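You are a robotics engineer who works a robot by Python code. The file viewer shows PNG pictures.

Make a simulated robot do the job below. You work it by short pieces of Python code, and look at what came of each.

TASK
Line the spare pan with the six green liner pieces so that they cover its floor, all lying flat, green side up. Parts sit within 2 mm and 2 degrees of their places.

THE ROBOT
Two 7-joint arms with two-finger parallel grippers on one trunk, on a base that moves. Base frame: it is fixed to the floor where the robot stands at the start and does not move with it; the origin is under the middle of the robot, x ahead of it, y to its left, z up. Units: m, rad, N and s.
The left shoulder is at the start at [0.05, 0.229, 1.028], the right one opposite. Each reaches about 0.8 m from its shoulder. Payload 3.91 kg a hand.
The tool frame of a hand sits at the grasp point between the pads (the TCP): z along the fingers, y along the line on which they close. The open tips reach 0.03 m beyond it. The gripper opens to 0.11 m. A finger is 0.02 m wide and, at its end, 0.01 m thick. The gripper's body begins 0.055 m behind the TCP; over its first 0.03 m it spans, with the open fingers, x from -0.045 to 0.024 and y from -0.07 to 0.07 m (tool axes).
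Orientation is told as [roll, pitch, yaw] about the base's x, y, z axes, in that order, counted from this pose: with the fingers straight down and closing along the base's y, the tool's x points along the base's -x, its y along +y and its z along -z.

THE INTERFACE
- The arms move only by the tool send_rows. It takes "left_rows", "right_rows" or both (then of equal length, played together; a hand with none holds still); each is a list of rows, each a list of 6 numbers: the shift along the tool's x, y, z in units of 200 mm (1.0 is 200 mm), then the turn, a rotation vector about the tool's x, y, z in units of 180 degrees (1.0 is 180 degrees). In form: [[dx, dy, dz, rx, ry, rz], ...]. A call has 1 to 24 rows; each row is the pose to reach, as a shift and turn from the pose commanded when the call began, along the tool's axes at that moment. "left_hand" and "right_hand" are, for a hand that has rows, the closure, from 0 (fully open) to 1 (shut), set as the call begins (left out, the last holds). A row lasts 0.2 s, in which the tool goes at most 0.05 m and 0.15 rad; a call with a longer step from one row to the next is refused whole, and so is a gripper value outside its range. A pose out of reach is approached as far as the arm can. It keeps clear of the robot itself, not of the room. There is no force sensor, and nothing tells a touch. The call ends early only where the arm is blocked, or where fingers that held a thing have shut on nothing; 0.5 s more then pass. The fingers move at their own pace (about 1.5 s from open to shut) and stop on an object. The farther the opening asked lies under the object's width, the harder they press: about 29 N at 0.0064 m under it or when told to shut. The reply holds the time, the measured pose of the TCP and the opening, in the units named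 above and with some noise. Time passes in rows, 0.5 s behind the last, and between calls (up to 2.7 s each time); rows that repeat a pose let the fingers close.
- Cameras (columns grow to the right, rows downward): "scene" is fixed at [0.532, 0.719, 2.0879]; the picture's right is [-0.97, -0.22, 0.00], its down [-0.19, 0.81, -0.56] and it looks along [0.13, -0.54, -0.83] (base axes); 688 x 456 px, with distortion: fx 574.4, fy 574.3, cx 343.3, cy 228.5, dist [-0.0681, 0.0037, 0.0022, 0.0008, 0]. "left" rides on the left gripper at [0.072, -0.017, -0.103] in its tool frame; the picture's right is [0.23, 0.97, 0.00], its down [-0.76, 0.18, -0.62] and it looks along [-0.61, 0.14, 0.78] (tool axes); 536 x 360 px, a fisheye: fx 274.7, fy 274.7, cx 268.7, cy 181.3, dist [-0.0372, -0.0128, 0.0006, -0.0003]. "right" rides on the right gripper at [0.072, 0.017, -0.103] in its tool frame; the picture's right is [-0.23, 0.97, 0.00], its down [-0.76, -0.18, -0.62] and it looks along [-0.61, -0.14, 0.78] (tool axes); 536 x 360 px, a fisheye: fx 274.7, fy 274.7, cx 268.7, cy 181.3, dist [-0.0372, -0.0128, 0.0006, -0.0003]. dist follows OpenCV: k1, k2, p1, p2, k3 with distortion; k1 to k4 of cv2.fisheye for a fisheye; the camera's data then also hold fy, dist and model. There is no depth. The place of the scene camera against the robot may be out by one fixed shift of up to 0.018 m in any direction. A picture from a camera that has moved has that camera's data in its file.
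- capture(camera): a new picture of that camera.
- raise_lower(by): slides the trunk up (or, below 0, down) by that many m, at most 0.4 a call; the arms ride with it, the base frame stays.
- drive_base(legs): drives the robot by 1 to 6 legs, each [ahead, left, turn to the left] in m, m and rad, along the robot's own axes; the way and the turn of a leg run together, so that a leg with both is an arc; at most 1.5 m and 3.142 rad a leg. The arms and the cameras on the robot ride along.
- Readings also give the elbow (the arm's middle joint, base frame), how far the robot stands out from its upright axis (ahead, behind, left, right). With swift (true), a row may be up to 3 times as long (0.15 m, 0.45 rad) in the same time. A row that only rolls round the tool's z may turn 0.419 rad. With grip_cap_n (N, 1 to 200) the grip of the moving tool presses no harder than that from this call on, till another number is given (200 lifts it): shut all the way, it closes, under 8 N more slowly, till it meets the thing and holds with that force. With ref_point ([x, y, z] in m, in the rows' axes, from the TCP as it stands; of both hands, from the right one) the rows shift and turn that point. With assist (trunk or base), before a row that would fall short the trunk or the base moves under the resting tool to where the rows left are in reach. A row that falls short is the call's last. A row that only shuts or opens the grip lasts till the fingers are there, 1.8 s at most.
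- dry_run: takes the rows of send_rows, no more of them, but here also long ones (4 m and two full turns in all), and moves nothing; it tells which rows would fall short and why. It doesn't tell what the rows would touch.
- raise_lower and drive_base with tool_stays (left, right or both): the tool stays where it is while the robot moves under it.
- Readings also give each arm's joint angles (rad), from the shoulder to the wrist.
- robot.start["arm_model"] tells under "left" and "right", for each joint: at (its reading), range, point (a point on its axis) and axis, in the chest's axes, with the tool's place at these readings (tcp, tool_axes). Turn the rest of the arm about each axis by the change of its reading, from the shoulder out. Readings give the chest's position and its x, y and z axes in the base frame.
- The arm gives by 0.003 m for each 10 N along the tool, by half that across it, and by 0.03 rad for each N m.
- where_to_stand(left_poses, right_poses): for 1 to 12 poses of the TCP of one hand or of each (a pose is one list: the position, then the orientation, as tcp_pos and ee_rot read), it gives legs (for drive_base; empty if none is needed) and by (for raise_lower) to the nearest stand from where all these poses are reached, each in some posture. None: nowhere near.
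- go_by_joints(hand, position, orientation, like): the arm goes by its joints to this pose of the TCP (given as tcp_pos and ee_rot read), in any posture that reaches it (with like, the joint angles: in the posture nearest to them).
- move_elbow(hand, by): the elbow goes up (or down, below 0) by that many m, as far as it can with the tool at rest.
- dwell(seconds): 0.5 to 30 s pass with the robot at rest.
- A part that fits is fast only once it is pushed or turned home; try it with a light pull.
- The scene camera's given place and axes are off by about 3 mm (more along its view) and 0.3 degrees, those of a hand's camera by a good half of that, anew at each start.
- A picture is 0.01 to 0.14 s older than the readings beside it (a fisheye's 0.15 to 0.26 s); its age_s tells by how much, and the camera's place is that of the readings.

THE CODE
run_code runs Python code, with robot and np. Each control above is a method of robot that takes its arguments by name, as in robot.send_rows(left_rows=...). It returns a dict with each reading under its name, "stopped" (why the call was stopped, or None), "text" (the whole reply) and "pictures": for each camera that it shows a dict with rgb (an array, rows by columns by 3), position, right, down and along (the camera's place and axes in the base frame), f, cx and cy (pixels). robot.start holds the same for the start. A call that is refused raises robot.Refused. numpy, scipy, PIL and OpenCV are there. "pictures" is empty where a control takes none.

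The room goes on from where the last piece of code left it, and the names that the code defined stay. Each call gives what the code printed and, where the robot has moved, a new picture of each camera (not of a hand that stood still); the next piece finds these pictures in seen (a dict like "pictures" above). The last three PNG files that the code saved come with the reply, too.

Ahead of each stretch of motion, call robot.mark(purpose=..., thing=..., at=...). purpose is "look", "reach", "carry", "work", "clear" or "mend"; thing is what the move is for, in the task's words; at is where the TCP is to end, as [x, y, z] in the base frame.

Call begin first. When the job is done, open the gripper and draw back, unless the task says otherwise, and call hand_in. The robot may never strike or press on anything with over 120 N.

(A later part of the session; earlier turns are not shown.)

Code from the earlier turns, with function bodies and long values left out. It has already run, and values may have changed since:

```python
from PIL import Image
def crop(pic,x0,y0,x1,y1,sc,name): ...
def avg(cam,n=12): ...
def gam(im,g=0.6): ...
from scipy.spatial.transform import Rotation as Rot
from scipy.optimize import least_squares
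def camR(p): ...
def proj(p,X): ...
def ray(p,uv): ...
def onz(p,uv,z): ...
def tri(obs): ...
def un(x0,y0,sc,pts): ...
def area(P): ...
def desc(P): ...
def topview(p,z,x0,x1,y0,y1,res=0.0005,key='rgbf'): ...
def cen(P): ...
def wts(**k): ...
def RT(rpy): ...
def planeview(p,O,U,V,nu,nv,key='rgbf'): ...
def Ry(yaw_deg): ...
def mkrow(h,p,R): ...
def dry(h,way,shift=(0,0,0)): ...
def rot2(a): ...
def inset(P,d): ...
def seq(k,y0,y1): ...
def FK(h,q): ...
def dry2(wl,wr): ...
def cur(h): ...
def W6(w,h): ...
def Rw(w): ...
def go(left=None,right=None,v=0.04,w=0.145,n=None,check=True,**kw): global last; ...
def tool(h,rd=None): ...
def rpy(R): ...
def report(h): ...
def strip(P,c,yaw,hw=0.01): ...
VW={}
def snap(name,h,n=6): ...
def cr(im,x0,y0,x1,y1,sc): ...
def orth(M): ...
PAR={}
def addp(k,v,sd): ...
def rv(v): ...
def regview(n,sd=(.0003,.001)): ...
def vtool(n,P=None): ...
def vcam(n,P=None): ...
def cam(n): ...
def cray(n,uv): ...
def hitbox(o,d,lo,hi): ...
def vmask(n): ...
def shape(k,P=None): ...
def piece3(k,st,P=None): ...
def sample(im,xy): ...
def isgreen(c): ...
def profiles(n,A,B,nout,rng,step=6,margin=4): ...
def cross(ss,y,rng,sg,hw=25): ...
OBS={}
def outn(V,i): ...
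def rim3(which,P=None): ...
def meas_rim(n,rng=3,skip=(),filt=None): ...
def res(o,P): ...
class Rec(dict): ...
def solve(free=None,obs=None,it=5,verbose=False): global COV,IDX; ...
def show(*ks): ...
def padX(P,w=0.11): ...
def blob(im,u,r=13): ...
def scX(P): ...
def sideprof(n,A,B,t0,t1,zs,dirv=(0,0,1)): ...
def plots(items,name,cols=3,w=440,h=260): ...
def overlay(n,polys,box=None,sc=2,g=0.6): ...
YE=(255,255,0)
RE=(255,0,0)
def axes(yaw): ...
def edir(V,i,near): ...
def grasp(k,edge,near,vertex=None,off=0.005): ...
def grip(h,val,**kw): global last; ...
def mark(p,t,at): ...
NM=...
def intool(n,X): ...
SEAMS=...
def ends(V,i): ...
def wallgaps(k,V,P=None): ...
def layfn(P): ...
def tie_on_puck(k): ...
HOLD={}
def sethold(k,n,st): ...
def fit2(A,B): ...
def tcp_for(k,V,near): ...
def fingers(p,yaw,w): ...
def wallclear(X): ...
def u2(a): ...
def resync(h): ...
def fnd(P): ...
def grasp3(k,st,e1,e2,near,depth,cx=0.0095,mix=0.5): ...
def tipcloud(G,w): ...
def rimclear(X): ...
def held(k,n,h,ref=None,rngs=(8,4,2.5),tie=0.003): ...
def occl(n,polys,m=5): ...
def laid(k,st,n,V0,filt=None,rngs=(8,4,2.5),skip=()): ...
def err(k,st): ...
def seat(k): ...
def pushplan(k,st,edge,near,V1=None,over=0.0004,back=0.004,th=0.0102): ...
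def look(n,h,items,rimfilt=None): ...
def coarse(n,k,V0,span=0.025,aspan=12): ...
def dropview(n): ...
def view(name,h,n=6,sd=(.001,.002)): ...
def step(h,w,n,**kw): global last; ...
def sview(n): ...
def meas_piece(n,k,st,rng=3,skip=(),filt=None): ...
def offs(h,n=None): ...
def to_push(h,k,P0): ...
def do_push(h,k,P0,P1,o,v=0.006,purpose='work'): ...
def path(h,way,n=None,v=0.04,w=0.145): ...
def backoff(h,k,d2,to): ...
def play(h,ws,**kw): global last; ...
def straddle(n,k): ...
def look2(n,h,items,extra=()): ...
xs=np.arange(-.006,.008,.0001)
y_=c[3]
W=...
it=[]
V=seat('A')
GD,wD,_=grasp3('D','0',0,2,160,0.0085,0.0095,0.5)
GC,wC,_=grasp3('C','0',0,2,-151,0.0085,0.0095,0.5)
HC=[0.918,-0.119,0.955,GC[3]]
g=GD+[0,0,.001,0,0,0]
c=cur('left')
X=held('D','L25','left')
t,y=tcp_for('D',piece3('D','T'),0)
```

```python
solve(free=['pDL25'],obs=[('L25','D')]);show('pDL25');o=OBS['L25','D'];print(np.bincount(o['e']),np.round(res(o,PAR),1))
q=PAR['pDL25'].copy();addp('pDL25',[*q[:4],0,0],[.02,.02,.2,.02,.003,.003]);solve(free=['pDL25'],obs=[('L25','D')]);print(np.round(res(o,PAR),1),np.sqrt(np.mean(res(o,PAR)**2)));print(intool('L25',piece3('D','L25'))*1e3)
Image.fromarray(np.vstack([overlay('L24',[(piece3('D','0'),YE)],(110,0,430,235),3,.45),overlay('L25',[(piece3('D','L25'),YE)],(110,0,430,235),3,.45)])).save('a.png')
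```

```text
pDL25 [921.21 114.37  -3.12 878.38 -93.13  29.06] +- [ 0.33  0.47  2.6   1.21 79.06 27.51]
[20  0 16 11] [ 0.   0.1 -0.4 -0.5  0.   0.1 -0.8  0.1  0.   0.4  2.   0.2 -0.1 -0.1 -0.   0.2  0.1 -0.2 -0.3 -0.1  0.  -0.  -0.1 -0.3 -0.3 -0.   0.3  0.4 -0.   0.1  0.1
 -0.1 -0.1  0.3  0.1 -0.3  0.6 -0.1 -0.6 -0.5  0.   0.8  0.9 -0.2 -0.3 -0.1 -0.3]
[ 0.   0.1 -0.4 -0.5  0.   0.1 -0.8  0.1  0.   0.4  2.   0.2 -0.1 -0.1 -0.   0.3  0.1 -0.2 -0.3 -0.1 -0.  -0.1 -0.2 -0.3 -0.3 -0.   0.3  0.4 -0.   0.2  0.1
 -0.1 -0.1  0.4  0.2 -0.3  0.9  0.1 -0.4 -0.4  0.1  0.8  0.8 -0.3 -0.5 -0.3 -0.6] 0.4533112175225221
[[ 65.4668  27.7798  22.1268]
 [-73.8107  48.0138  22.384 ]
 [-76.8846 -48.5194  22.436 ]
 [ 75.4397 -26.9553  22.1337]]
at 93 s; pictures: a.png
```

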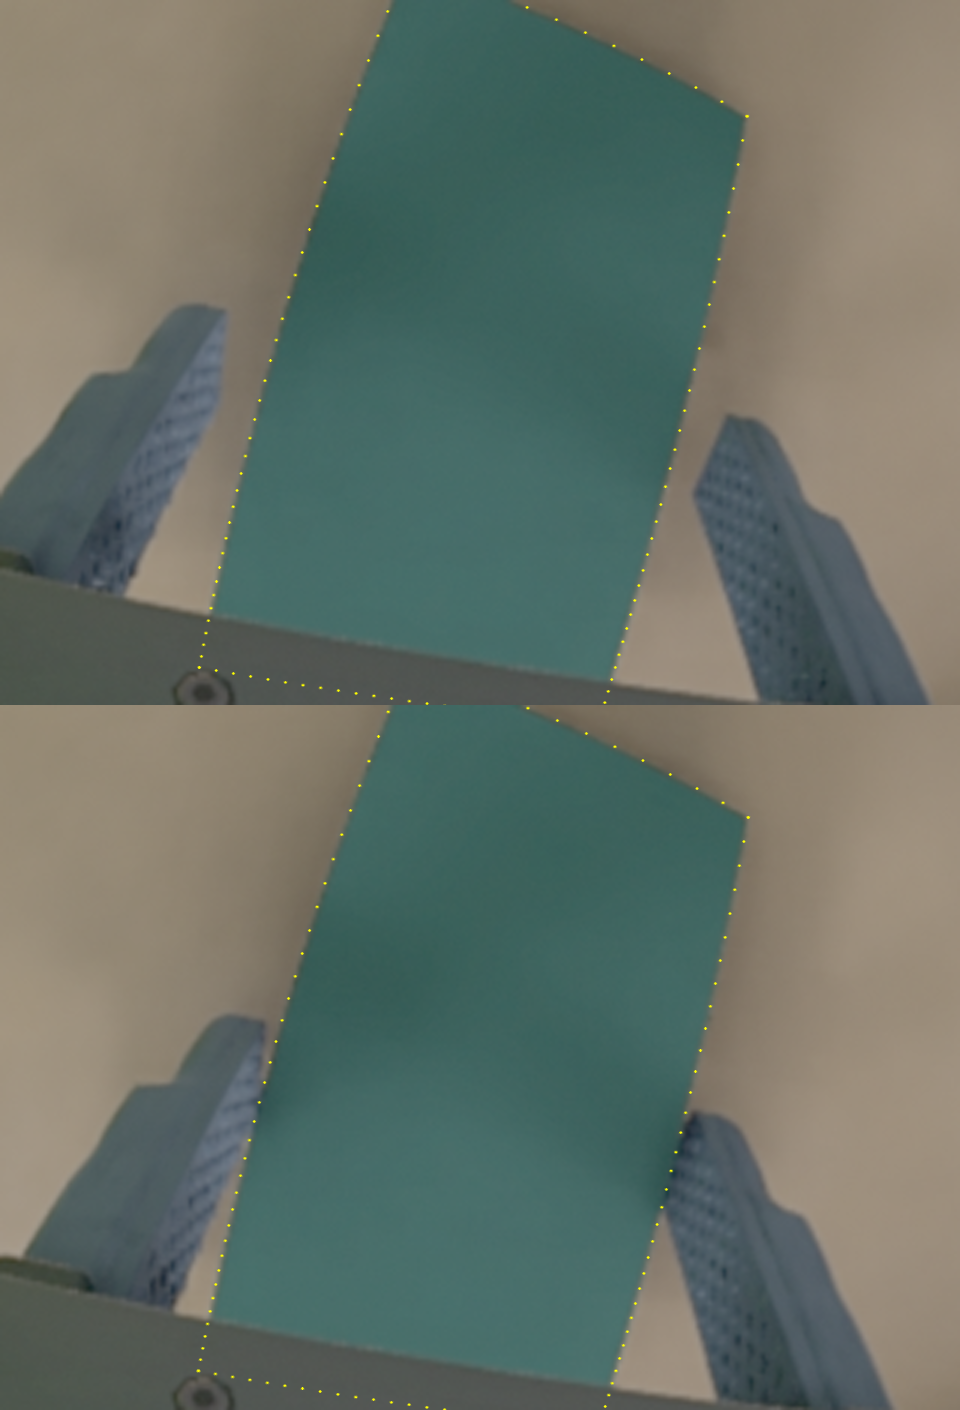

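```python
def held(k,n,h,rngs=(5,2.5),tsd=0.006,skip=()):
    view(n,h);st=n
    p,R=vtool(n);V=HOLD[k]@R.T+p;S=np.c_[shape(k),np.zeros(len(V))]
    Rr=Rot.align_vectors(V-V.mean(0),S-S.mean(0))[0].as_matrix();t=V.mean(0)-Rr@S.mean(0)
    ax=np.cross([0,0,1],Rr[:,2]);ax=ax/max(np.linalg.norm(ax),1e-12)*np.arccos(min(1,Rr[2,2]));Z=rv(ax).T@Rr
    addp('p'+k+st,[t[0],t[1],np.arctan2(Z[1,0],Z[0,0]),t[2],ax[0],ax[1]],[.002,.002,.02,.002,tsd,tsd])
    for rng in rngs:
        meas_piece(n,k,st,rng,skip=skip);solve(free=['p'+k+st],obs=[(n,k)])
    X=intool(n,piece3(k,st));print(n,'in tool',np.round(X*1e3,1).tolist(),'\n change',np.round((X-HOLD[k])*1e3,1).tolist(),'n',np.bincount(OBS[n,k]['e']),'rms',np.sqrt(np.mean(res(OBS[n,k],PAR)**2)))
    OBS.pop((n,k));PAR.pop('p'+k+st)
    return X
sethold('D','L25','L25');OBS.pop(('L25','D'))
t,y=tcp_for('D',piece3('D','T'),0);print(t,y)
mark('carry',NM['D'],[*t,0.897])
c=cur('left');go(left=[c+[-.001,0,.012,0,0,0]],n=4)
X=held('D','L26','left')
```

```text
[0.6769 0.0199] -0.3055462800612645
left t 93.8 cmd [  0.9286   0.1015   0.9133 159.8372] fk-cmd [0.1 0.3 0.8] [ 0.3  0.7 -1.8] read-fk [0.  0.7 0.4] [0.3 1.2 0.1] w 0.0775 chest [0.3043, -0.0001, 1.0289] q [1.829, 0.058, -2.004, 0.607, -1.084, 1.557, 0.136]
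L26 in tool [[65.4, 27.8, 22.2], [-73.9, 48.1, 22.7], [-77.0, -48.4, 22.7], [75.3, -27.0, 22.2]] 
 change [[-0.1, -0.0, 0.0], [-0.0, 0.1, 0.3], [-0.1, 0.1, 0.3], [-0.1, -0.0, 0.0]] n [21  0 18 11] rms 0.23433335910945224
at 94 s; pictures: scene, left
```

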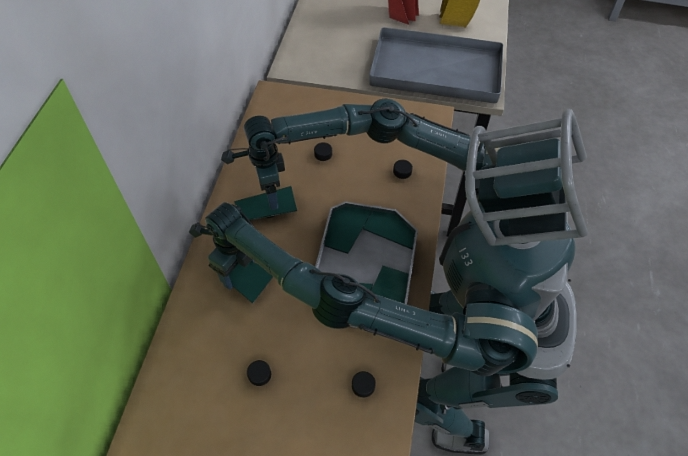

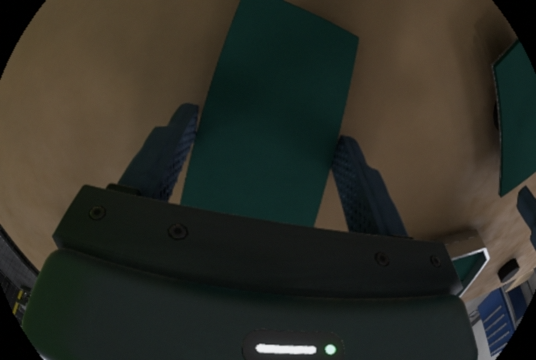

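```python
c=cur('left')
go(left=[[c[0]-.012,c[1]-.003,0.927,c[3]-8],[0.80,0.062,0.931,80],[t[0]-.003,t[1],0.917,y]],v=0.03,w=0.143)
X=held('D','L27','left')
def heldworld(k,n): p,R=vtool(n);return HOLD[k]@R.T+p
def sitrep(k,n,nb):
    for rng in(5,2.5):
        f=occl(n,[heldworld(k,n)]);meas_rim(n,rng,filt=f);solve(free=['v'+n],obs=[(n,'rim')])
    for kk,st,V,skip in nb: laid(kk,st,n,V,filt=f,skip=skip,rngs=(4,2.5))
    solve(it=3);show('v'+n)
    for kk,st,V,skip in nb: err(kk,st);print('   pts',np.bincount(OBS[n,kk]['e']) if (n,kk) in OBS else None)
    V=heldworld(k,n);T=piece3(k,'T');d=cen(V[:,:2])-cen(T[:,:2]);a=np.degrees(fit2(T,V)[0]);p,R=vtool(n)
    print('held off',d*1e3,'deg',a,'\n',np.round((V-T)*1e3,1).tolist(),'tips over tops',[round((p+R@[0,sg*.045,.0297])[2]*1e3-PAR['zlay'][0]*1e3,1) for sg in(-1,1)])
    Image.fromarray(overlay(n,[(V,YE),(rim3('out'),RE)]+[(piece3(kk,st),(255,128,0)) for kk,st,_,_ in nb],(0,0,536,280),2.5,.5)).save('a.png')
    return d,a
NB=[('A','f3',None,()),('E','f',None,(4,)),('F','f3',None,())]
d,a=sitrep('D','L27',NB)
```

```text
left t 98.5 cmd [ 0.6739  0.0199  0.917  -0.3055] fk-cmd [-0.4 -0.8  1.2] [0.5 0.9 0.5] read-fk [ 1.2  0.9 -0.1] [-0.5  1.1 -0.2] w 0.0775 chest [0.3042, -0.0001, 1.0289] q [1.929, 0.354, -1.691, 1.887, -1.248, 1.477, -1.648]
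L27 in tool [[65.5, 27.8, 22.1], [-73.8, 48.1, 22.4], [-76.9, -48.5, 22.4], [75.4, -26.9, 22.1]] 
 change [[0.0, 0.0, 0.0], [0.0, 0.1, 0.0], [-0.0, 0.1, 0.0], [-0.0, 0.0, 0.0]] n [ 0  0 17] rms 0.2871148512984806
vL27 [ 0.61  0.09 -0.76 -1.81  1.48 -0.93] +- [0.31 0.33 0.19 1.38 1.42 1.32]
A f3 centre off [-0.57  0.16] deg 0.02 wall gaps [0.4 0.2 0.4 0.4 0.8 0.6]
   pts None
E f centre off [-0.74 -0.89] deg -0.17 wall gaps [-0.1  0.  -0.4 -0.   0.1  0.2]
   pts [ 0  0  0 13]
F f3 centre off [ 0.34 -1.38] deg 0.35 wall gaps [ 1.   0.3 -0.4 -0.6 -0.4 -0.7]
   pts [13]
held off [-3.1438 -0.4296] deg -0.04747220490033534 
 [[-3.1, -0.4, 29.7], [-3.1, -0.5, 29.1], [-3.2, -0.5, 29.1], [-3.2, -0.4, 29.8]] tips over tops [np.float64(22.1), np.float64(21.9)]
at 99 s; pictures: scene, left, a.png
```

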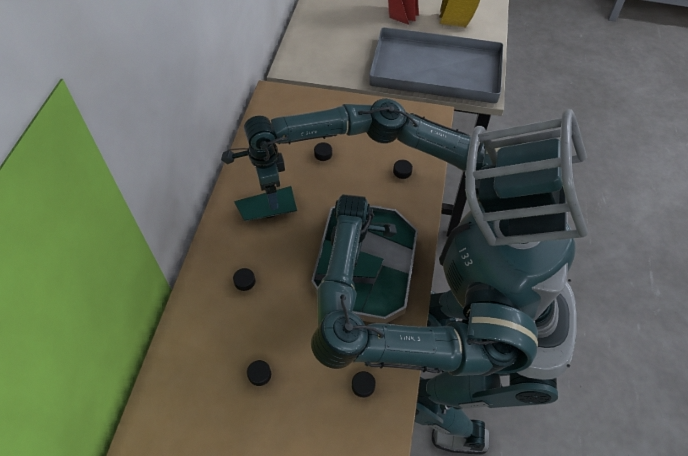

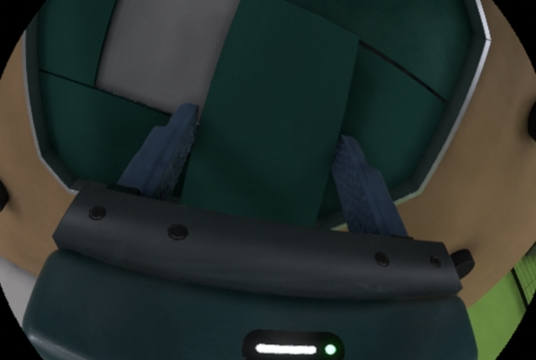

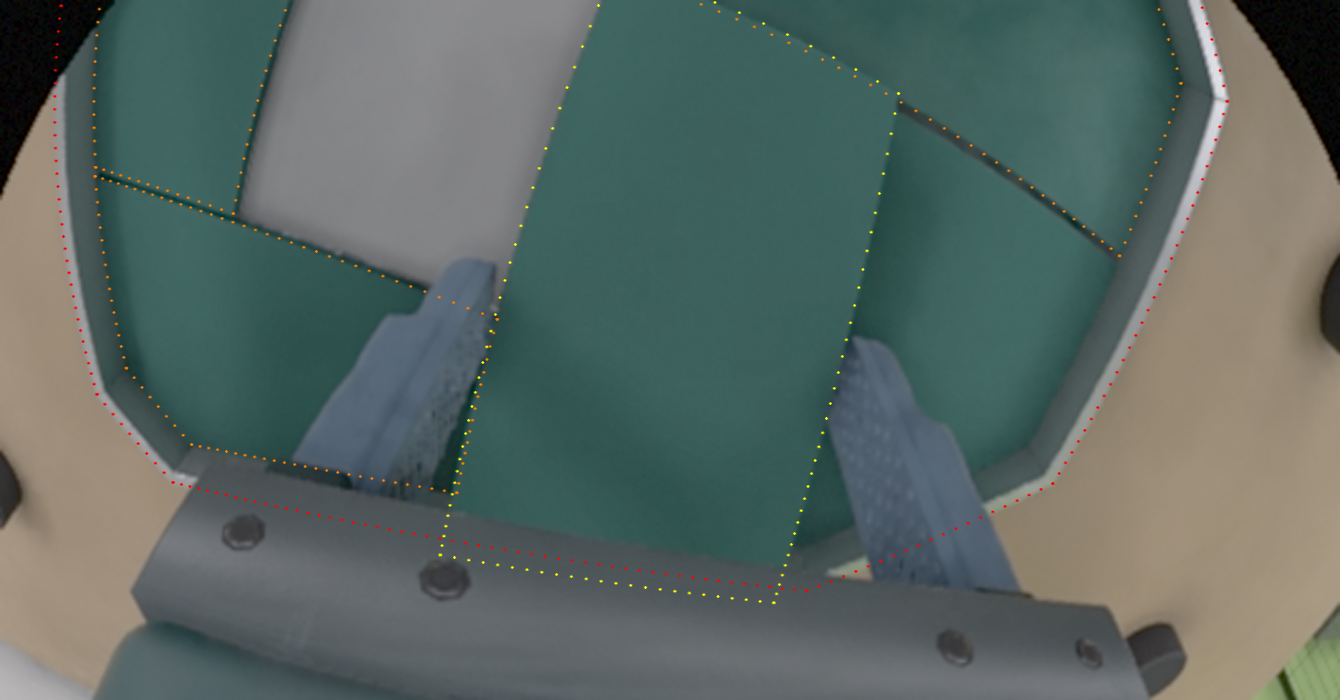

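```python
c=cur('left')
go(left=[c+[.0003,.0003,-.011,0,0,0],c+[.0031,.0005,-.0192,0.05,0,0]],v=0.006)
X=held('D','L28','left');d,a=sitrep('D','L28',NB)
```

```text
left t 100.1 cmd [ 0.677   0.0204  0.8978 -0.2555] fk-cmd [-0.5 -0.  -0.2] [0.  1.1 0.5] read-fk [0.8 1.3 1. ] [0.  0.9 0.9] w 0.0775 chest [0.3042, -0.0001, 1.0298] q [1.904, 0.354, -1.731, 1.895, -1.285, 1.436, -1.648]
L28 in tool [[65.5, 27.7, 22.1], [-73.7, 48.2, 22.4], [-76.9, -48.3, 22.4], [75.4, -27.0, 22.1]] 
 change [[0.0, -0.1, 0.0], [0.1, 0.2, 0.0], [-0.1, 0.2, 0.0], [-0.1, -0.1, 0.0]] n [ 0  0 17] rms 0.372921190902784
vL28 [ 0.74  0.35  0.9   0.17 -0.85  0.18] +- [0.31 0.3  0.19 1.23 1.37 1.37]
A f3 centre off [-0.57  0.17] deg 0.02 wall gaps [0.4 0.2 0.4 0.4 0.7 0.6]
   pts None
E f centre off [-0.74 -0.93] deg -0.22 wall gaps [-0.2 -0.  -0.4 -0.   0.1  0.3]
   pts [ 0  0  0 14]
F f3 centre off [ 0.34 -1.36] deg 0.39 wall gaps [ 1.1  0.3 -0.4 -0.6 -0.4 -0.8]
   pts [8]
held off [0.094  1.1525] deg 0.06888360714865706 
 [[0.0, 1.1, 10.7], [0.1, 1.3, 10.4], [0.2, 1.2, 10.3], [0.1, 1.0, 10.7]] tips over tops [np.float64(3.1), np.float64(3.1)]
at 100 s; pictures: scene, left, a.png
```

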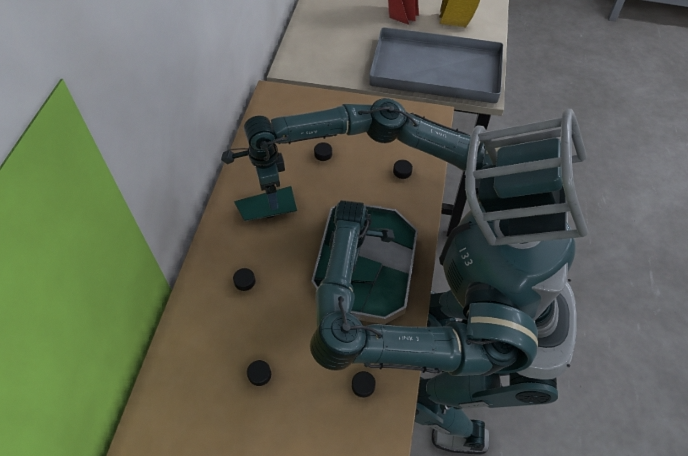

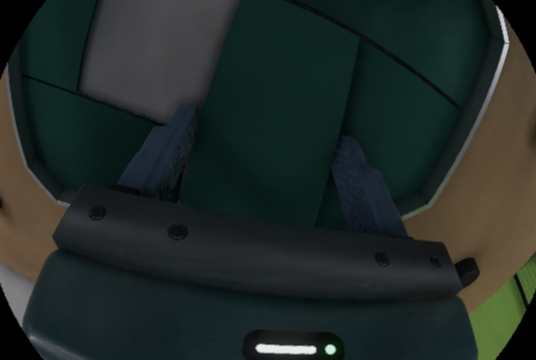

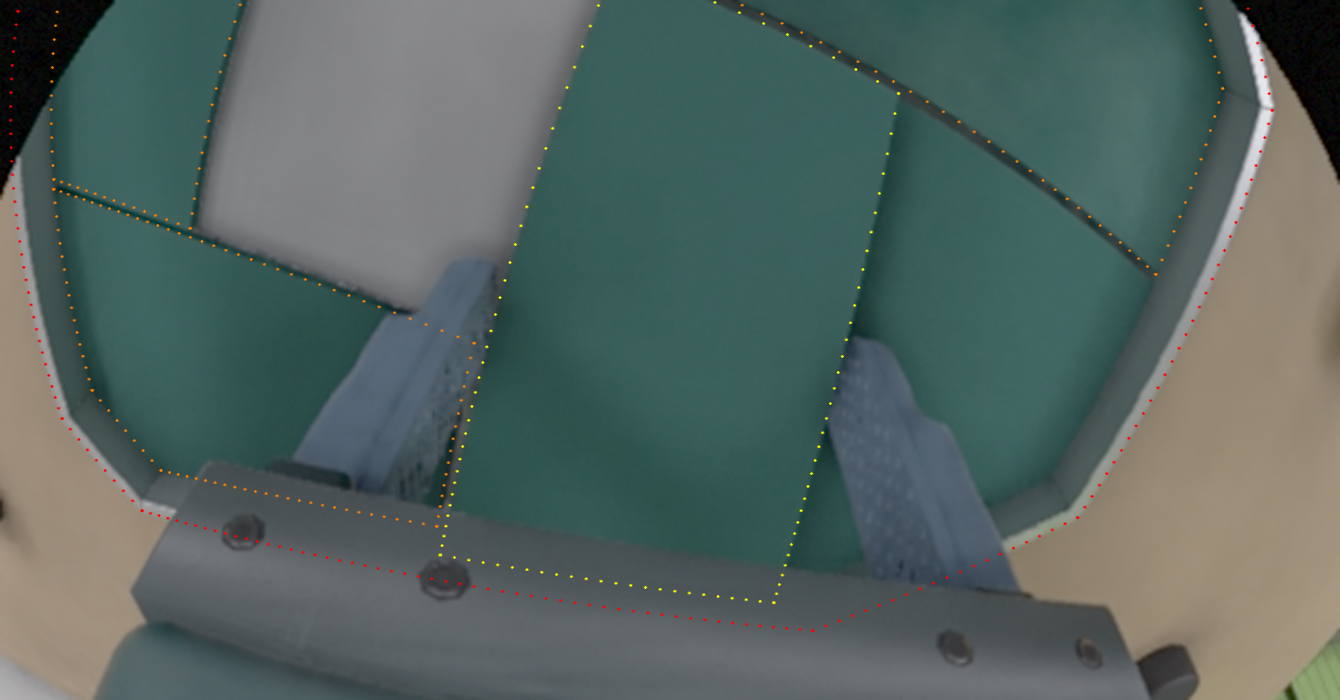

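```python
step('left',cur('left')+[0,-.0008,-.0012,0,0,0],2)
X=held('D','L29','left');d,a=sitrep('D','L29',NB)
if abs(d[0])<0.0007 and -0.0005<d[1]<0.001 and abs(a)<0.35:
    mark('clear',NM['D'],cur('left'))
    grip('left',1-0.085/0.11)
    view('L30','left');meas_rim('L30',5);solve(free=['vL30'],obs=[('L30','rim')]);meas_rim('L30',2.5);solve(it=2)
    Image.fromarray(overlay('L30',[(piece3('D','T'),YE)],(0,0,536,280),2.5,.5)).save('a.png')
    crop(gam(VW['L30']['rgbf'],.5),0,0,536,280,2.5,'b.png')
```

```text
left t 100.6 cmd [ 0.677   0.0196  0.8966 -0.2555] fk-cmd [ 0.6  0.7 -0.1] [0.5 0.4 2.7] read-fk [1.3 1.7 2.2] [ 1.5  3.6 -1.2] w 0.0775 chest [0.3043, -0.0001, 1.0298] q [1.902, 0.353, -1.733, 1.892, -1.288, 1.435, -1.648]
L29 in tool [[65.5, 27.7, 22.1], [-73.7, 48.1, 22.4], [-76.9, -48.4, 22.4], [75.4, -27.0, 22.1]] 
 change [[0.0, -0.0, 0.0], [0.1, 0.1, 0.0], [-0.0, 0.2, 0.0], [-0.1, -0.0, 0.0]] n [ 0  0 17] rms 0.370754416993976
vL29 [-0.02 -0.11  0.94 -0.03  0.12 -0.92] +- [0.3  0.29 0.18 1.19 1.33 1.34]
A f3 centre off [-0.57  0.18] deg 0.02 wall gaps [0.4 0.2 0.4 0.4 0.7 0.6]
   pts None
E f centre off [-0.75 -0.96] deg -0.25 wall gaps [-0.2 -0.  -0.5 -0.   0.1  0.3]
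   pts [ 0  0  0 14]
F f3 centre off [ 0.36 -1.35] deg 0.44 wall gaps [ 1.1  0.3 -0.4 -0.7 -0.4 -0.8]
   pts [10]
held off [0.4109 0.6509] deg 0.12327061660339633 
 [[0.3, 0.5, 9.7], [0.3, 0.8, 9.4], [0.5, 0.8, 9.3], [0.4, 0.5, 9.7]] tips over tops [np.float64(2.1), np.float64(2.1)]
left t 101.2 cmd [ 0.677   0.0196  0.8966 -0.2555] fk-cmd [ 0.6  0.7 -0.1] [0.5 0.3 2.7] read-fk [1.4 1.6 2.2] [-0.5  1.7 -1.2] w 0.0854 chest [0.3042, -0.0001, 1.0298] q [1.902, 0.353, -1.733, 1.892, -1.288, 1.435, -1.648]
at 101 s; pictures: scene, left, a.png, b.png
```

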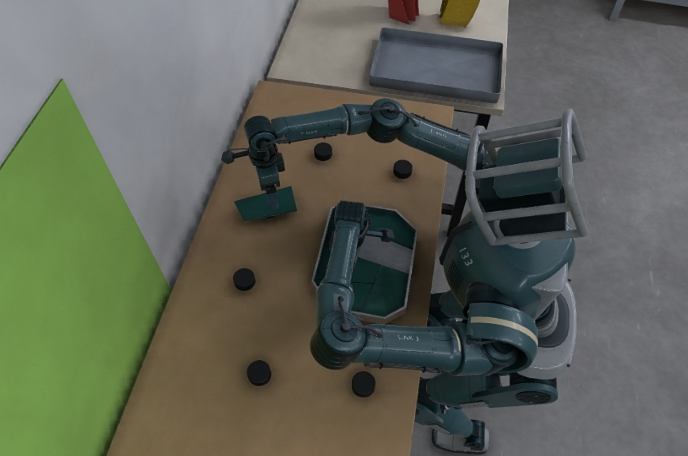

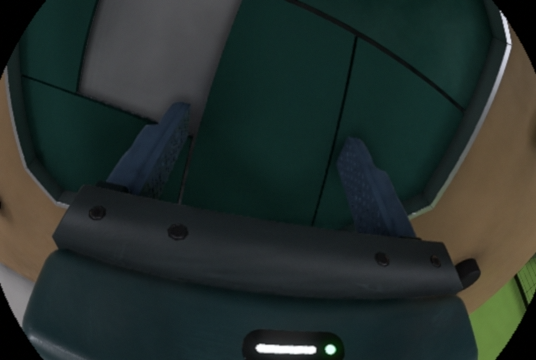

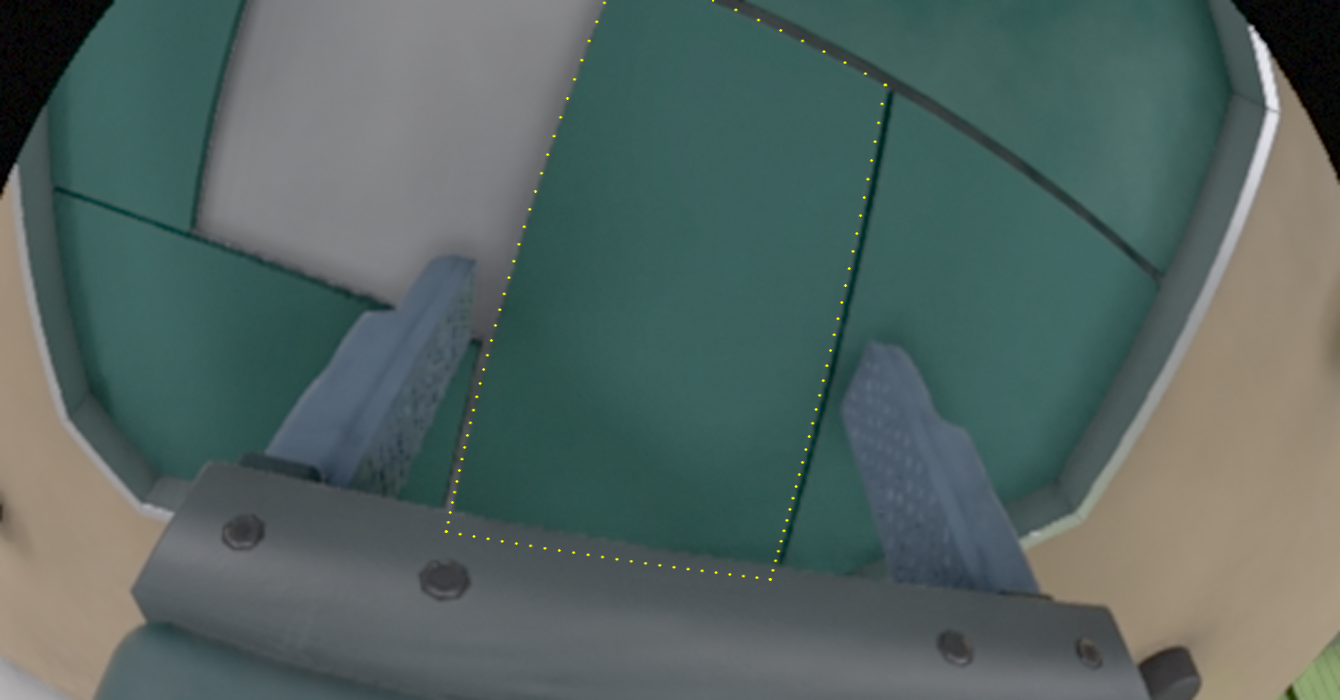

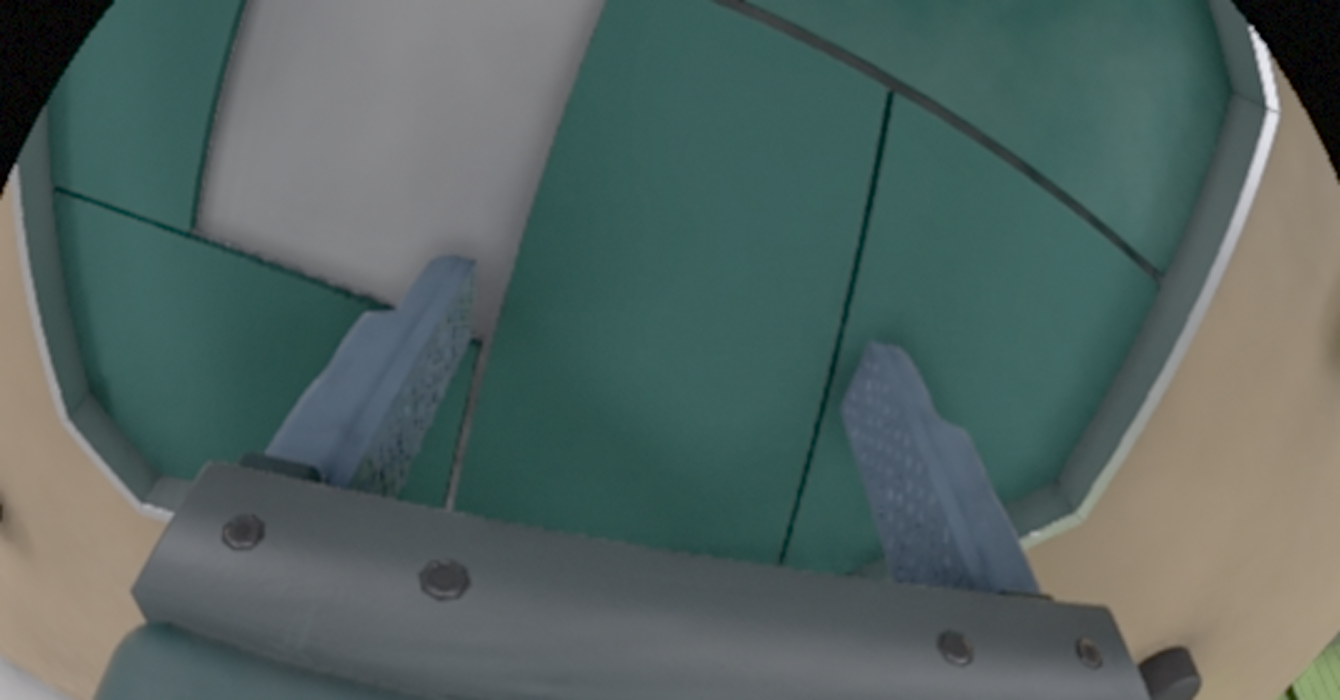

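```python
from scipy.special import erf
def meas_seams(n,st,ks,filt=None,sig=None):
    sig=sig or(0.9 if VW[n]['h']=='left' else 1.05);pts={k:([],[],[]) for k in ks};out={}
    for a,i,b,j in SEAMS:
        if a not in ks or b not in ks: continue
        Va,Vb=piece3(a,st),piece3(b,st);A0,A1=ends(Va,i);B0,B1=ends(Vb,j);e=(A1-A0)/np.linalg.norm(A1-A0);no=outn(Va,i)
        lo=max(0,(B1-A0)@e)+.003;hi=min((A1-A0)@e,(B0-A0)@e)-.003;g=((A0+e*(lo+hi)/2-B0)@outn(Vb,j))/2
        for x,u,nn,ss,pr in profiles(n,A0+e*lo+no*g,A0+e*hi+no*g,no,5,step=14,margin=2):
            if filt is not None and not filt(x,i): continue
            if VW[n]['dist_ok'][int(u[1]+.5),int(u[0]+.5)]<10 or not(isgreen(pr[5]) and isgreen(pr[-5])) or wallclear(x[None]).min()<6: continue
            y=(pr[:,1]+pr[:,2])/2-0.9*pr[:,0];i0=y.argmin()
            def m(q): l=.5*(1+erf((ss-q[0])/sig/2**.5));r_=.5*(1+erf((ss-q[1])/sig/2**.5));return q[2]*(1-l)+q[3]*r_+q[4]*(l-r_)
            f=least_squares(lambda q:np.r_[(m(q)-y)[::5],(q[4]-.2*q[2])/4],[ss[i0]-1.5,ss[i0]+1.5,y[5],y[-5],y.min()]);q=f.x
            if not(0.3<q[1]-q[0]<11) or np.sqrt(np.mean(f.fun**2))>2.5: continue
            for k,ed,s_ in[(a,i,q[0]),(b,j,q[1])]: pts[k][0].append(ed);pts[k][1].append(u+nn*s_);pts[k][2].append(.3)
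            P=onz(cam(n),[u+nn*q[0],u+nn*q[1]],x[2]);out.setdefault(a+b,[]).append(round(float((P[1]-P[0])@no*1e3),1))
    for k,(E,U,SD) in pts.items():
        if E: OBS[n,k,'seam']=dict(t='piece',n=n,k=k,st=st,e=np.array(E),uv=np.array(U),r=cray(n,U),sd=np.array(SD),f=np.zeros(len(E)))
    print(n,out)
for k in 'ABDEF':
    th,tt=fit2(shape(k),seat(k) if k!='D' else piece3(k,'T'));addp('p'+k+'z',[*tt,th],[.003,.003,.03])
for x,o in list(OBS.items()):
    if o.get('t')=='piece' and (o['k'],o['st']) in[('A','f2'),('A','f3'),('A','f'),('E','f'),('E','f3'),('F','f3')]:
        o['st']='z';o['sd']=np.where(o['f']>0,2.5,o['sd'])
for n in['L27','L28','L29']: meas_seams(n,'z','ABEF',filt=occl(n,[heldworld('D',n)],12))
for n in['R18','R19']: meas_seams(n,'z','EF')
meas_seams('L30','z','ABDEF');meas_piece('L30','D','z',3,skip=(0,1,3),filt=lambda x,i:x[0]<0.68);solve(it=4)
for k in 'ABDEF': err(k,'z')
show('gap','zlay','zrim')
def nbgaps(V):
    o={}
    for a,i,b,j in SEAMS:
        if 'C' not in(a,b): continue
        if a!='C': a,i,b,j=b,j,a,i
        W=piece3(b,'z');A0,A1=ends(V,i);B0,B1=ends(W,j);e=(A1-A0)/np.linalg.norm(A1-A0);e[2]=0;lo=max(0,(B1-A0)@e);hi=min((A1-A0)@e,(B0-A0)@e)
        o[b]=[round(float((A0+e*l-B0)@outn(W,j)*1e3),1) for l in(lo,hi)]
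    o['wall']=np.round(wallgaps('C',V)*1e3,1).tolist();return o
print(nbgaps(piece3('C','T')))
```

```text
L27 {'BA': [2.9, 2.9, 2.8, 2.9, 2.9, 3.0], 'EF': [2.3, 2.5, 2.5]}
L28 {'BA': [2.8, 2.8, 2.8, 2.8, 2.8, 2.9, 3.0], 'EF': [2.2, 2.2, 2.4]}
L29 {'BA': [2.8, 2.8, 2.8, 2.8, 2.8, 2.9, 2.9], 'EF': [2.2, 2.3, 2.2]}
R18 {'EF': [0.9, 0.8]}
R19 {'EF': [0.8, 0.8]}
L30 {'BA': [2.8, 2.8, 2.8, 2.8, 2.8, 2.8, 2.8, 2.9], 'DA': [2.8, 2.8, 2.7], 'BD': [2.4, 2.2, 2.2, 2.0, 2.0, 1.9, 1.9, 1.9, 1.8], 'EF': [2.1, 2.3, 2.3], 'FD': [3.0, 3.1]}
A z centre off [-0.97  0.28] deg 0.17 wall gaps [ 0.4 -0.   0.4  0.3  0.9  0.6]
B z centre off [0.56 1.13] deg 0.08 wall gaps [ 0.5  0.5  0.   0.  -0.1 -0. ]
D z centre off [0.52 0.39] deg -0.04 wall gaps [0.6 0.6]
E z centre off [-0.13 -1.04] deg -0.15 wall gaps [0.  0.1 0.2 0.5 1.  1.1]
F z centre off [ 0.36 -1.13] deg 0.42 wall gaps [ 1.4  0.5  0.1 -0.2  0.1 -0.3]
gap [1.15 1.38] +- [0.25 0.18]
zlay [866.36] +- [0.75]
zrim [880.92] +- [0.74]
{'A': [1.4, 1.7], 'F': [1.5, 2.1], 'E': [2.6, 2.3], 'D': [1.9, 1.9], 'wall': [1.2, 1.1]}
at 101 s; pictures: none, as the robot has not moved
```

```python
for n in['R18','R19']:
    for k in 'EF': OBS.pop((n,k,'seam'),None)
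solve(it=3)
GC,wC,_=grasp3('C','0',0,2,-151,0.0085,0.0095,0.5)
c=cur('left');PK=[0.67,0.31,0.99,0]
mark('reach',NM['C'],GC)
g=GC+[.0008,0,.002,0,0,0]
go(left=[c+[0,0,.018,0,0,0],c+[0,.025,.05,0,0,0],PK],right=[g+[-.002,-.001,.022,0,0,0],g],v=0.035)
view('R22','right')
for rng in(6,2.5):
    meas_piece('R22','C','0',rng);meas_rim('R22',rng);solve(it=3)
show('vR22','gap');straddle('R22','C');print(nbgaps(piece3('C','T')))
```

```text
left t 103.9 cmd [ 0.67  0.31  0.99 -0.  ] fk-cmd [ 1.   0.3 -0.5] [-0.4  1.2 -2.7] read-fk [1.3 1.1 2.3] [ 0.4  0.8 -0.3] w 0.0854 chest [0.3042, 0.001, 1.0301] q [2.096, 1.211, -1.665, 2.007, -1.227, 1.85, -2.307]
right t 103.9 cmd [   0.9358   -0.1096    0.9033 -151.0642] fk-cmd [-1.9 -0.3 -4.3] [-0.7  0.9  1.5] read-fk [0.3 0.7 2. ] [ 0.2 -0.  -0.9] w 0.0897 chest [0.3042, 0.001, 1.0301] q [1.717, 0.073, -1.719, 0.571, -1.377, 1.621, -0.016]
vR22 [ 0.14  0.4   1.97 -1.25 -2.56  1.73] +- [0.38 0.33 0.29 1.5  1.42 1.  ]
gap [1.16 1.38] +- [0.25 0.18]
R22 C centroid [-9.0186  1.1517] mid y 0.4555685517085156 w 0.07466744920603915 depth 9.218099880162097 
 [[74.4, 33.8, 20.7], [-82.0, 41.2, 20.9], [-78.5, -40.5, 20.8], [59.4, -33.2, 20.7]]
{'A': [1.5, 1.7], 'F': [1.5, 2.2], 'E': [2.6, 2.3], 'D': [1.9, 1.9], 'wall': [1.2, 1.1]}
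at 104 s; pictures: scene, right, left
```

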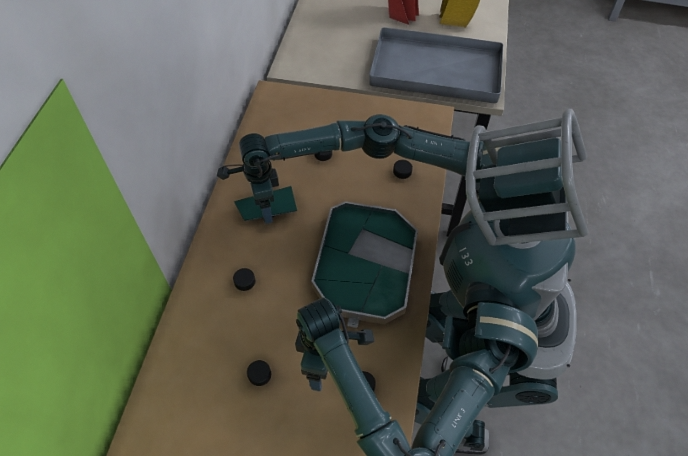

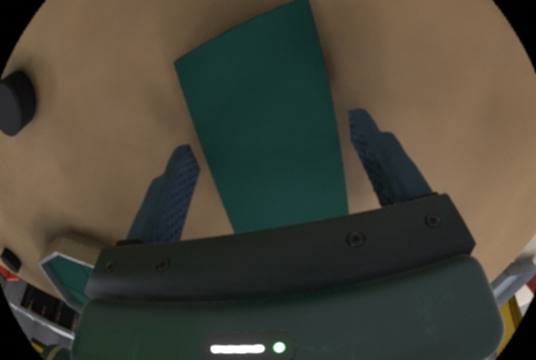

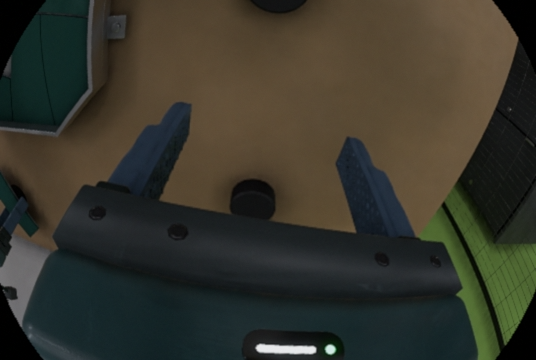

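```python
c=cur('right');ex,ey=axes(c[3])
step('right',[*(c[:2]+ey*.0004),c[2]+.001,c[3]],4,right_hand=1.0,grip_cap_n=15)
sethold('C','R22','0');X=held('C','R23','right',tsd=.003);HOLD['C']=X;print(cen(X[:,:2])*1e3)
assert 0.073<last['right_gripper_width']<0.076 and X[:,2].mean()<0.0228 and abs(cen(X[:,:2])[0]+.0097)<.002
TC=piece3('C','T')+[-.0003,-.0003,0];t,y=tcp_for('C',TC,-10);print(t,y)
mark('carry',NM['C'],[*t,0.897])
c=cur('right')
wr=[[c[0]-.002,c[1],0.918,c[3]+2],[c[0]-.02,c[1]+.004,0.930,c[3]+11],[0.78,-0.078,0.933,-80],[t[0]+.004,t[1],0.920,y]]
go(right=wr,v=0.022,w=0.135)
X=held('C','R24','right')
NB=[]
d,a=sitrep('C','R24',NB)
```

```text
right t 104.9 cmd [   0.936    -0.11      0.9043 -151.0642] fk-cmd [-2.1  0.2 -3.7] [2.2 1.2 2.9] read-fk [ 1.4 -0.4  1.4] [-2.7 -0.4 -2.3] w 0.0741 chest [0.3043, 0.0011, 1.0301] q [1.719, 0.073, -1.717, 0.569, -1.375, 1.623, -0.019]
R23 in tool [[74.7, 33.3, 21.8], [-81.7, 40.8, 21.8], [-78.2, -40.9, 21.7], [59.6, -33.7, 21.7]] 
 change [[0.3, -0.5, 1.0], [0.3, -0.4, 0.9], [0.3, -0.4, 0.9], [0.3, -0.5, 1.0]] n [20  0 19 19] rms 0.32384793306667153
[-8.7432  0.6958]
[ 0.6003 -0.0454] -11.076836600150074
right t 109.4 cmd [  0.6043  -0.0454   0.92   -11.0768] fk-cmd [-2.3 -0.6 -1.2] [-1.8  0.8  3.9] read-fk [0.3 1.3 0.1] [-2.3 -1.   0.5] w 0.0744 chest [0.3042, 0.0003, 1.0278] q [1.813, 0.44, -1.504, 2.169, -1.293, 1.588, -1.215]
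Traceback (most recent call last):
  File "code63", line 11, in <module>
    X=held('C','R24','right')
  File "code57", line 9, in held
    meas_piece(n,k,st,rng,skip=skip);solve(free=['p'+k+st],obs=[(n,k)])
                                     ~~~~~^^^^^^^^^^^^^^^^^^^^^^^^^^^^^
  File "code13", line 140, in solve
    o=OBS[key];Q=Rec(PAR);Q.used=set();r0=res(o,Q);J=[];ii=[]
      ~~~^^^^^
KeyError: ('R24', 'C')
at 109 s; pictures: scene, right
```

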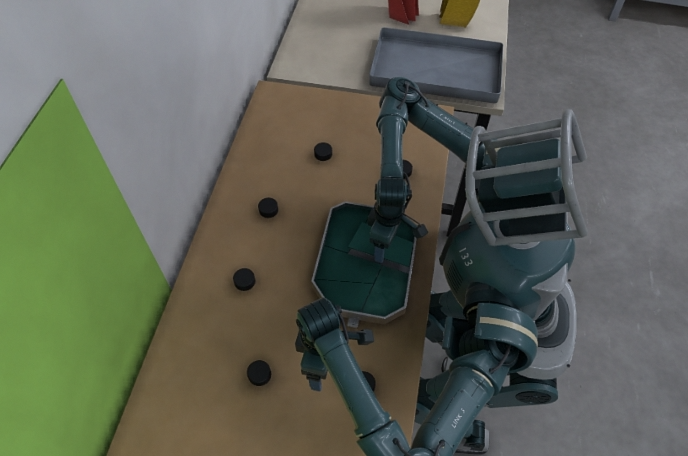

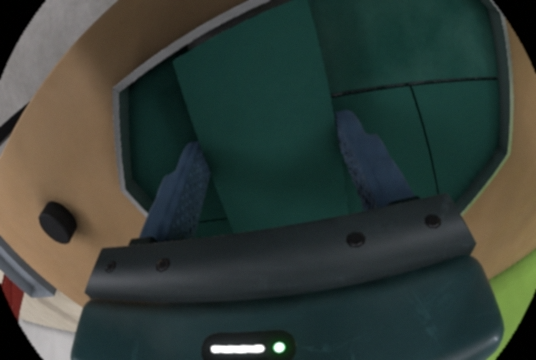

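```python
PAR.pop('pCR24',None)
def holdcheck(k,n):
    V=heldworld(k,n);q=cam(n);out={}
    for i in range(len(V)):
        no=outn(V,i)
        for x,u,nn,ss,pr in profiles(n,V[i],V[(i+1)%len(V)],no,3,step=14):
            r_=cross(ss,pr[:,1]+pr[:,2]-pr[:,0],3,-1,hw=20)
            if r_ is None or r_[2]<5: continue
            out.setdefault(i,[]).append(round(float((onz(q,u+nn*r_[0],x[2])[0]-x)@no*1e3),1))
    print('edge residuals mm',out)
def sitC(n):
    for rng in(5,2.5):
        f=occl(n,[heldworld('C',n)]);meas_rim(n,rng,filt=f);solve(free=['v'+n],obs=[(n,'rim')])
    meas_seams(n,'z','ABD',filt=occl(n,[heldworld('C',n)],12));solve(it=3);show('v'+n);holdcheck('C',n)
    V=heldworld('C',n);T=piece3('C','T');d=cen(V[:,:2])-cen(T[:,:2]);a=np.degrees(fit2(T,V)[0]);p,R=vtool(n)
    print('held off',d*1e3,'deg',a,nbgaps(V),np.round((V-T)[:,2]*1e3,1),'tips over tops',[round((p+R@[0,sg*.045,.0297])[2]*1e3-PAR['zlay'][0]*1e3,1) for sg in(-1,1)])
    Image.fromarray(overlay(n,[(V,YE),(rim3('out'),RE)]+[(piece3(k,'z'),(255,128,0)) for k in 'ABDEF'],(60,0,536,250),2.8,.5)).save('a.png')
    return d,a
d,a=sitC('R24')
```

```text
R24 {'BA': [3.1, 3.1, 3.2, 3.1, 3.3], 'DA': [3.1, 3.0, 3.0, 3.1], 'BD': [2.3, 1.1, 2.0, 2.1, 2.3, 2.4]}
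vR24 [ 0.61 -1.04  1.06 -0.38  1.63 -7.05] +- [0.24 0.3  0.23 1.28 1.47 0.87]
edge residuals mm {0: [-0.1, -0.1, -0.2, -0.1, -0.0, -0.0, 0.0, -0.2], 2: [0.2, 0.3, 0.2, 0.2, 0.2, 0.2, 0.2], 3: [0.2, -0.0, -0.0, 0.1, -0.1, -0.1, -0.1, -0.0]}
held off [ 2.174  -2.0096] deg -0.2272650730120856 {'A': [2.8, 3.3], 'F': [-1.3, -0.2], 'E': [0.9, 1.2], 'D': [3.2, 3.7], 'wall': [3.3, 3.5]} [31.6 30.9 31.2 31.8] tips over tops [np.float64(23.6), np.float64(23.3)]
at 109 s; pictures: a.png
```

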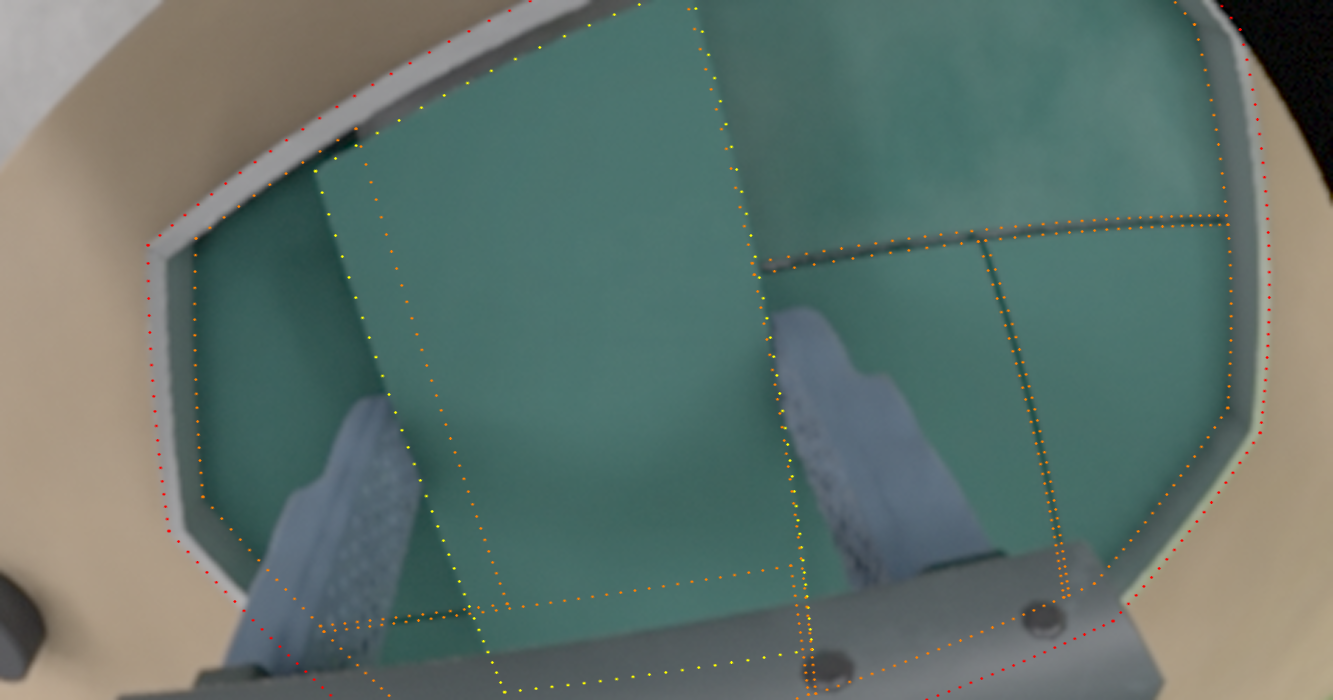

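```python
c=cur('right')
go(right=[c+[0,.0008,-.012,0,0,0],c+[-.0021,.0012,-.0198,0,0,0]],v=0.006)
view('R25','right');d,a=sitC('R25')
```

```text
right t 110.9 cmd [  0.6022  -0.0442   0.9002 -11.0768] fk-cmd [-1.4 -1.2 -1.3] [-0.7  0.5  4. ] read-fk [0.7 0.1 1.4] [-3.4 -0.7 -1.7] w 0.0744 chest [0.3042, 0.0002, 1.0278] q [1.777, 0.438, -1.539, 2.189, -1.349, 1.56, -1.201]
R25 {'BA': [3.0, 3.0, 3.0, 3.1, 3.3], 'DA': [2.8, 3.0, 3.1, 3.0], 'BD': [2.2, 2.4, 2.3, 2.4]}
vR25 [ 0.1  -0.66 -0.37 -2.08  1.08  1.99] +- [0.23 0.27 0.22 1.11 1.72 0.84]
edge residuals mm {0: [0.0, 0.0, -0.0, -0.0, -0.0, -0.0, -0.1, -0.2], 2: [0.2, 0.2, 0.2, 0.2, 0.2, 0.2, 0.2], 3: [-0.3, -0.3, -0.3, -0.3, -0.3, -0.3, -0.4, -0.3]}
held off [ 0.5183 -1.0234] deg 0.3055818863086154 {'A': [2.8, 2.7], 'F': [1.0, 1.3], 'E': [2.1, 1.1], 'D': [2.6, 2.2], 'wall': [1.9, 1.4]} [10.2  9.6  9.9 10.4] tips over tops [np.float64(2.2), np.float64(1.9)]
at 111 s; pictures: scene, right, a.png
```

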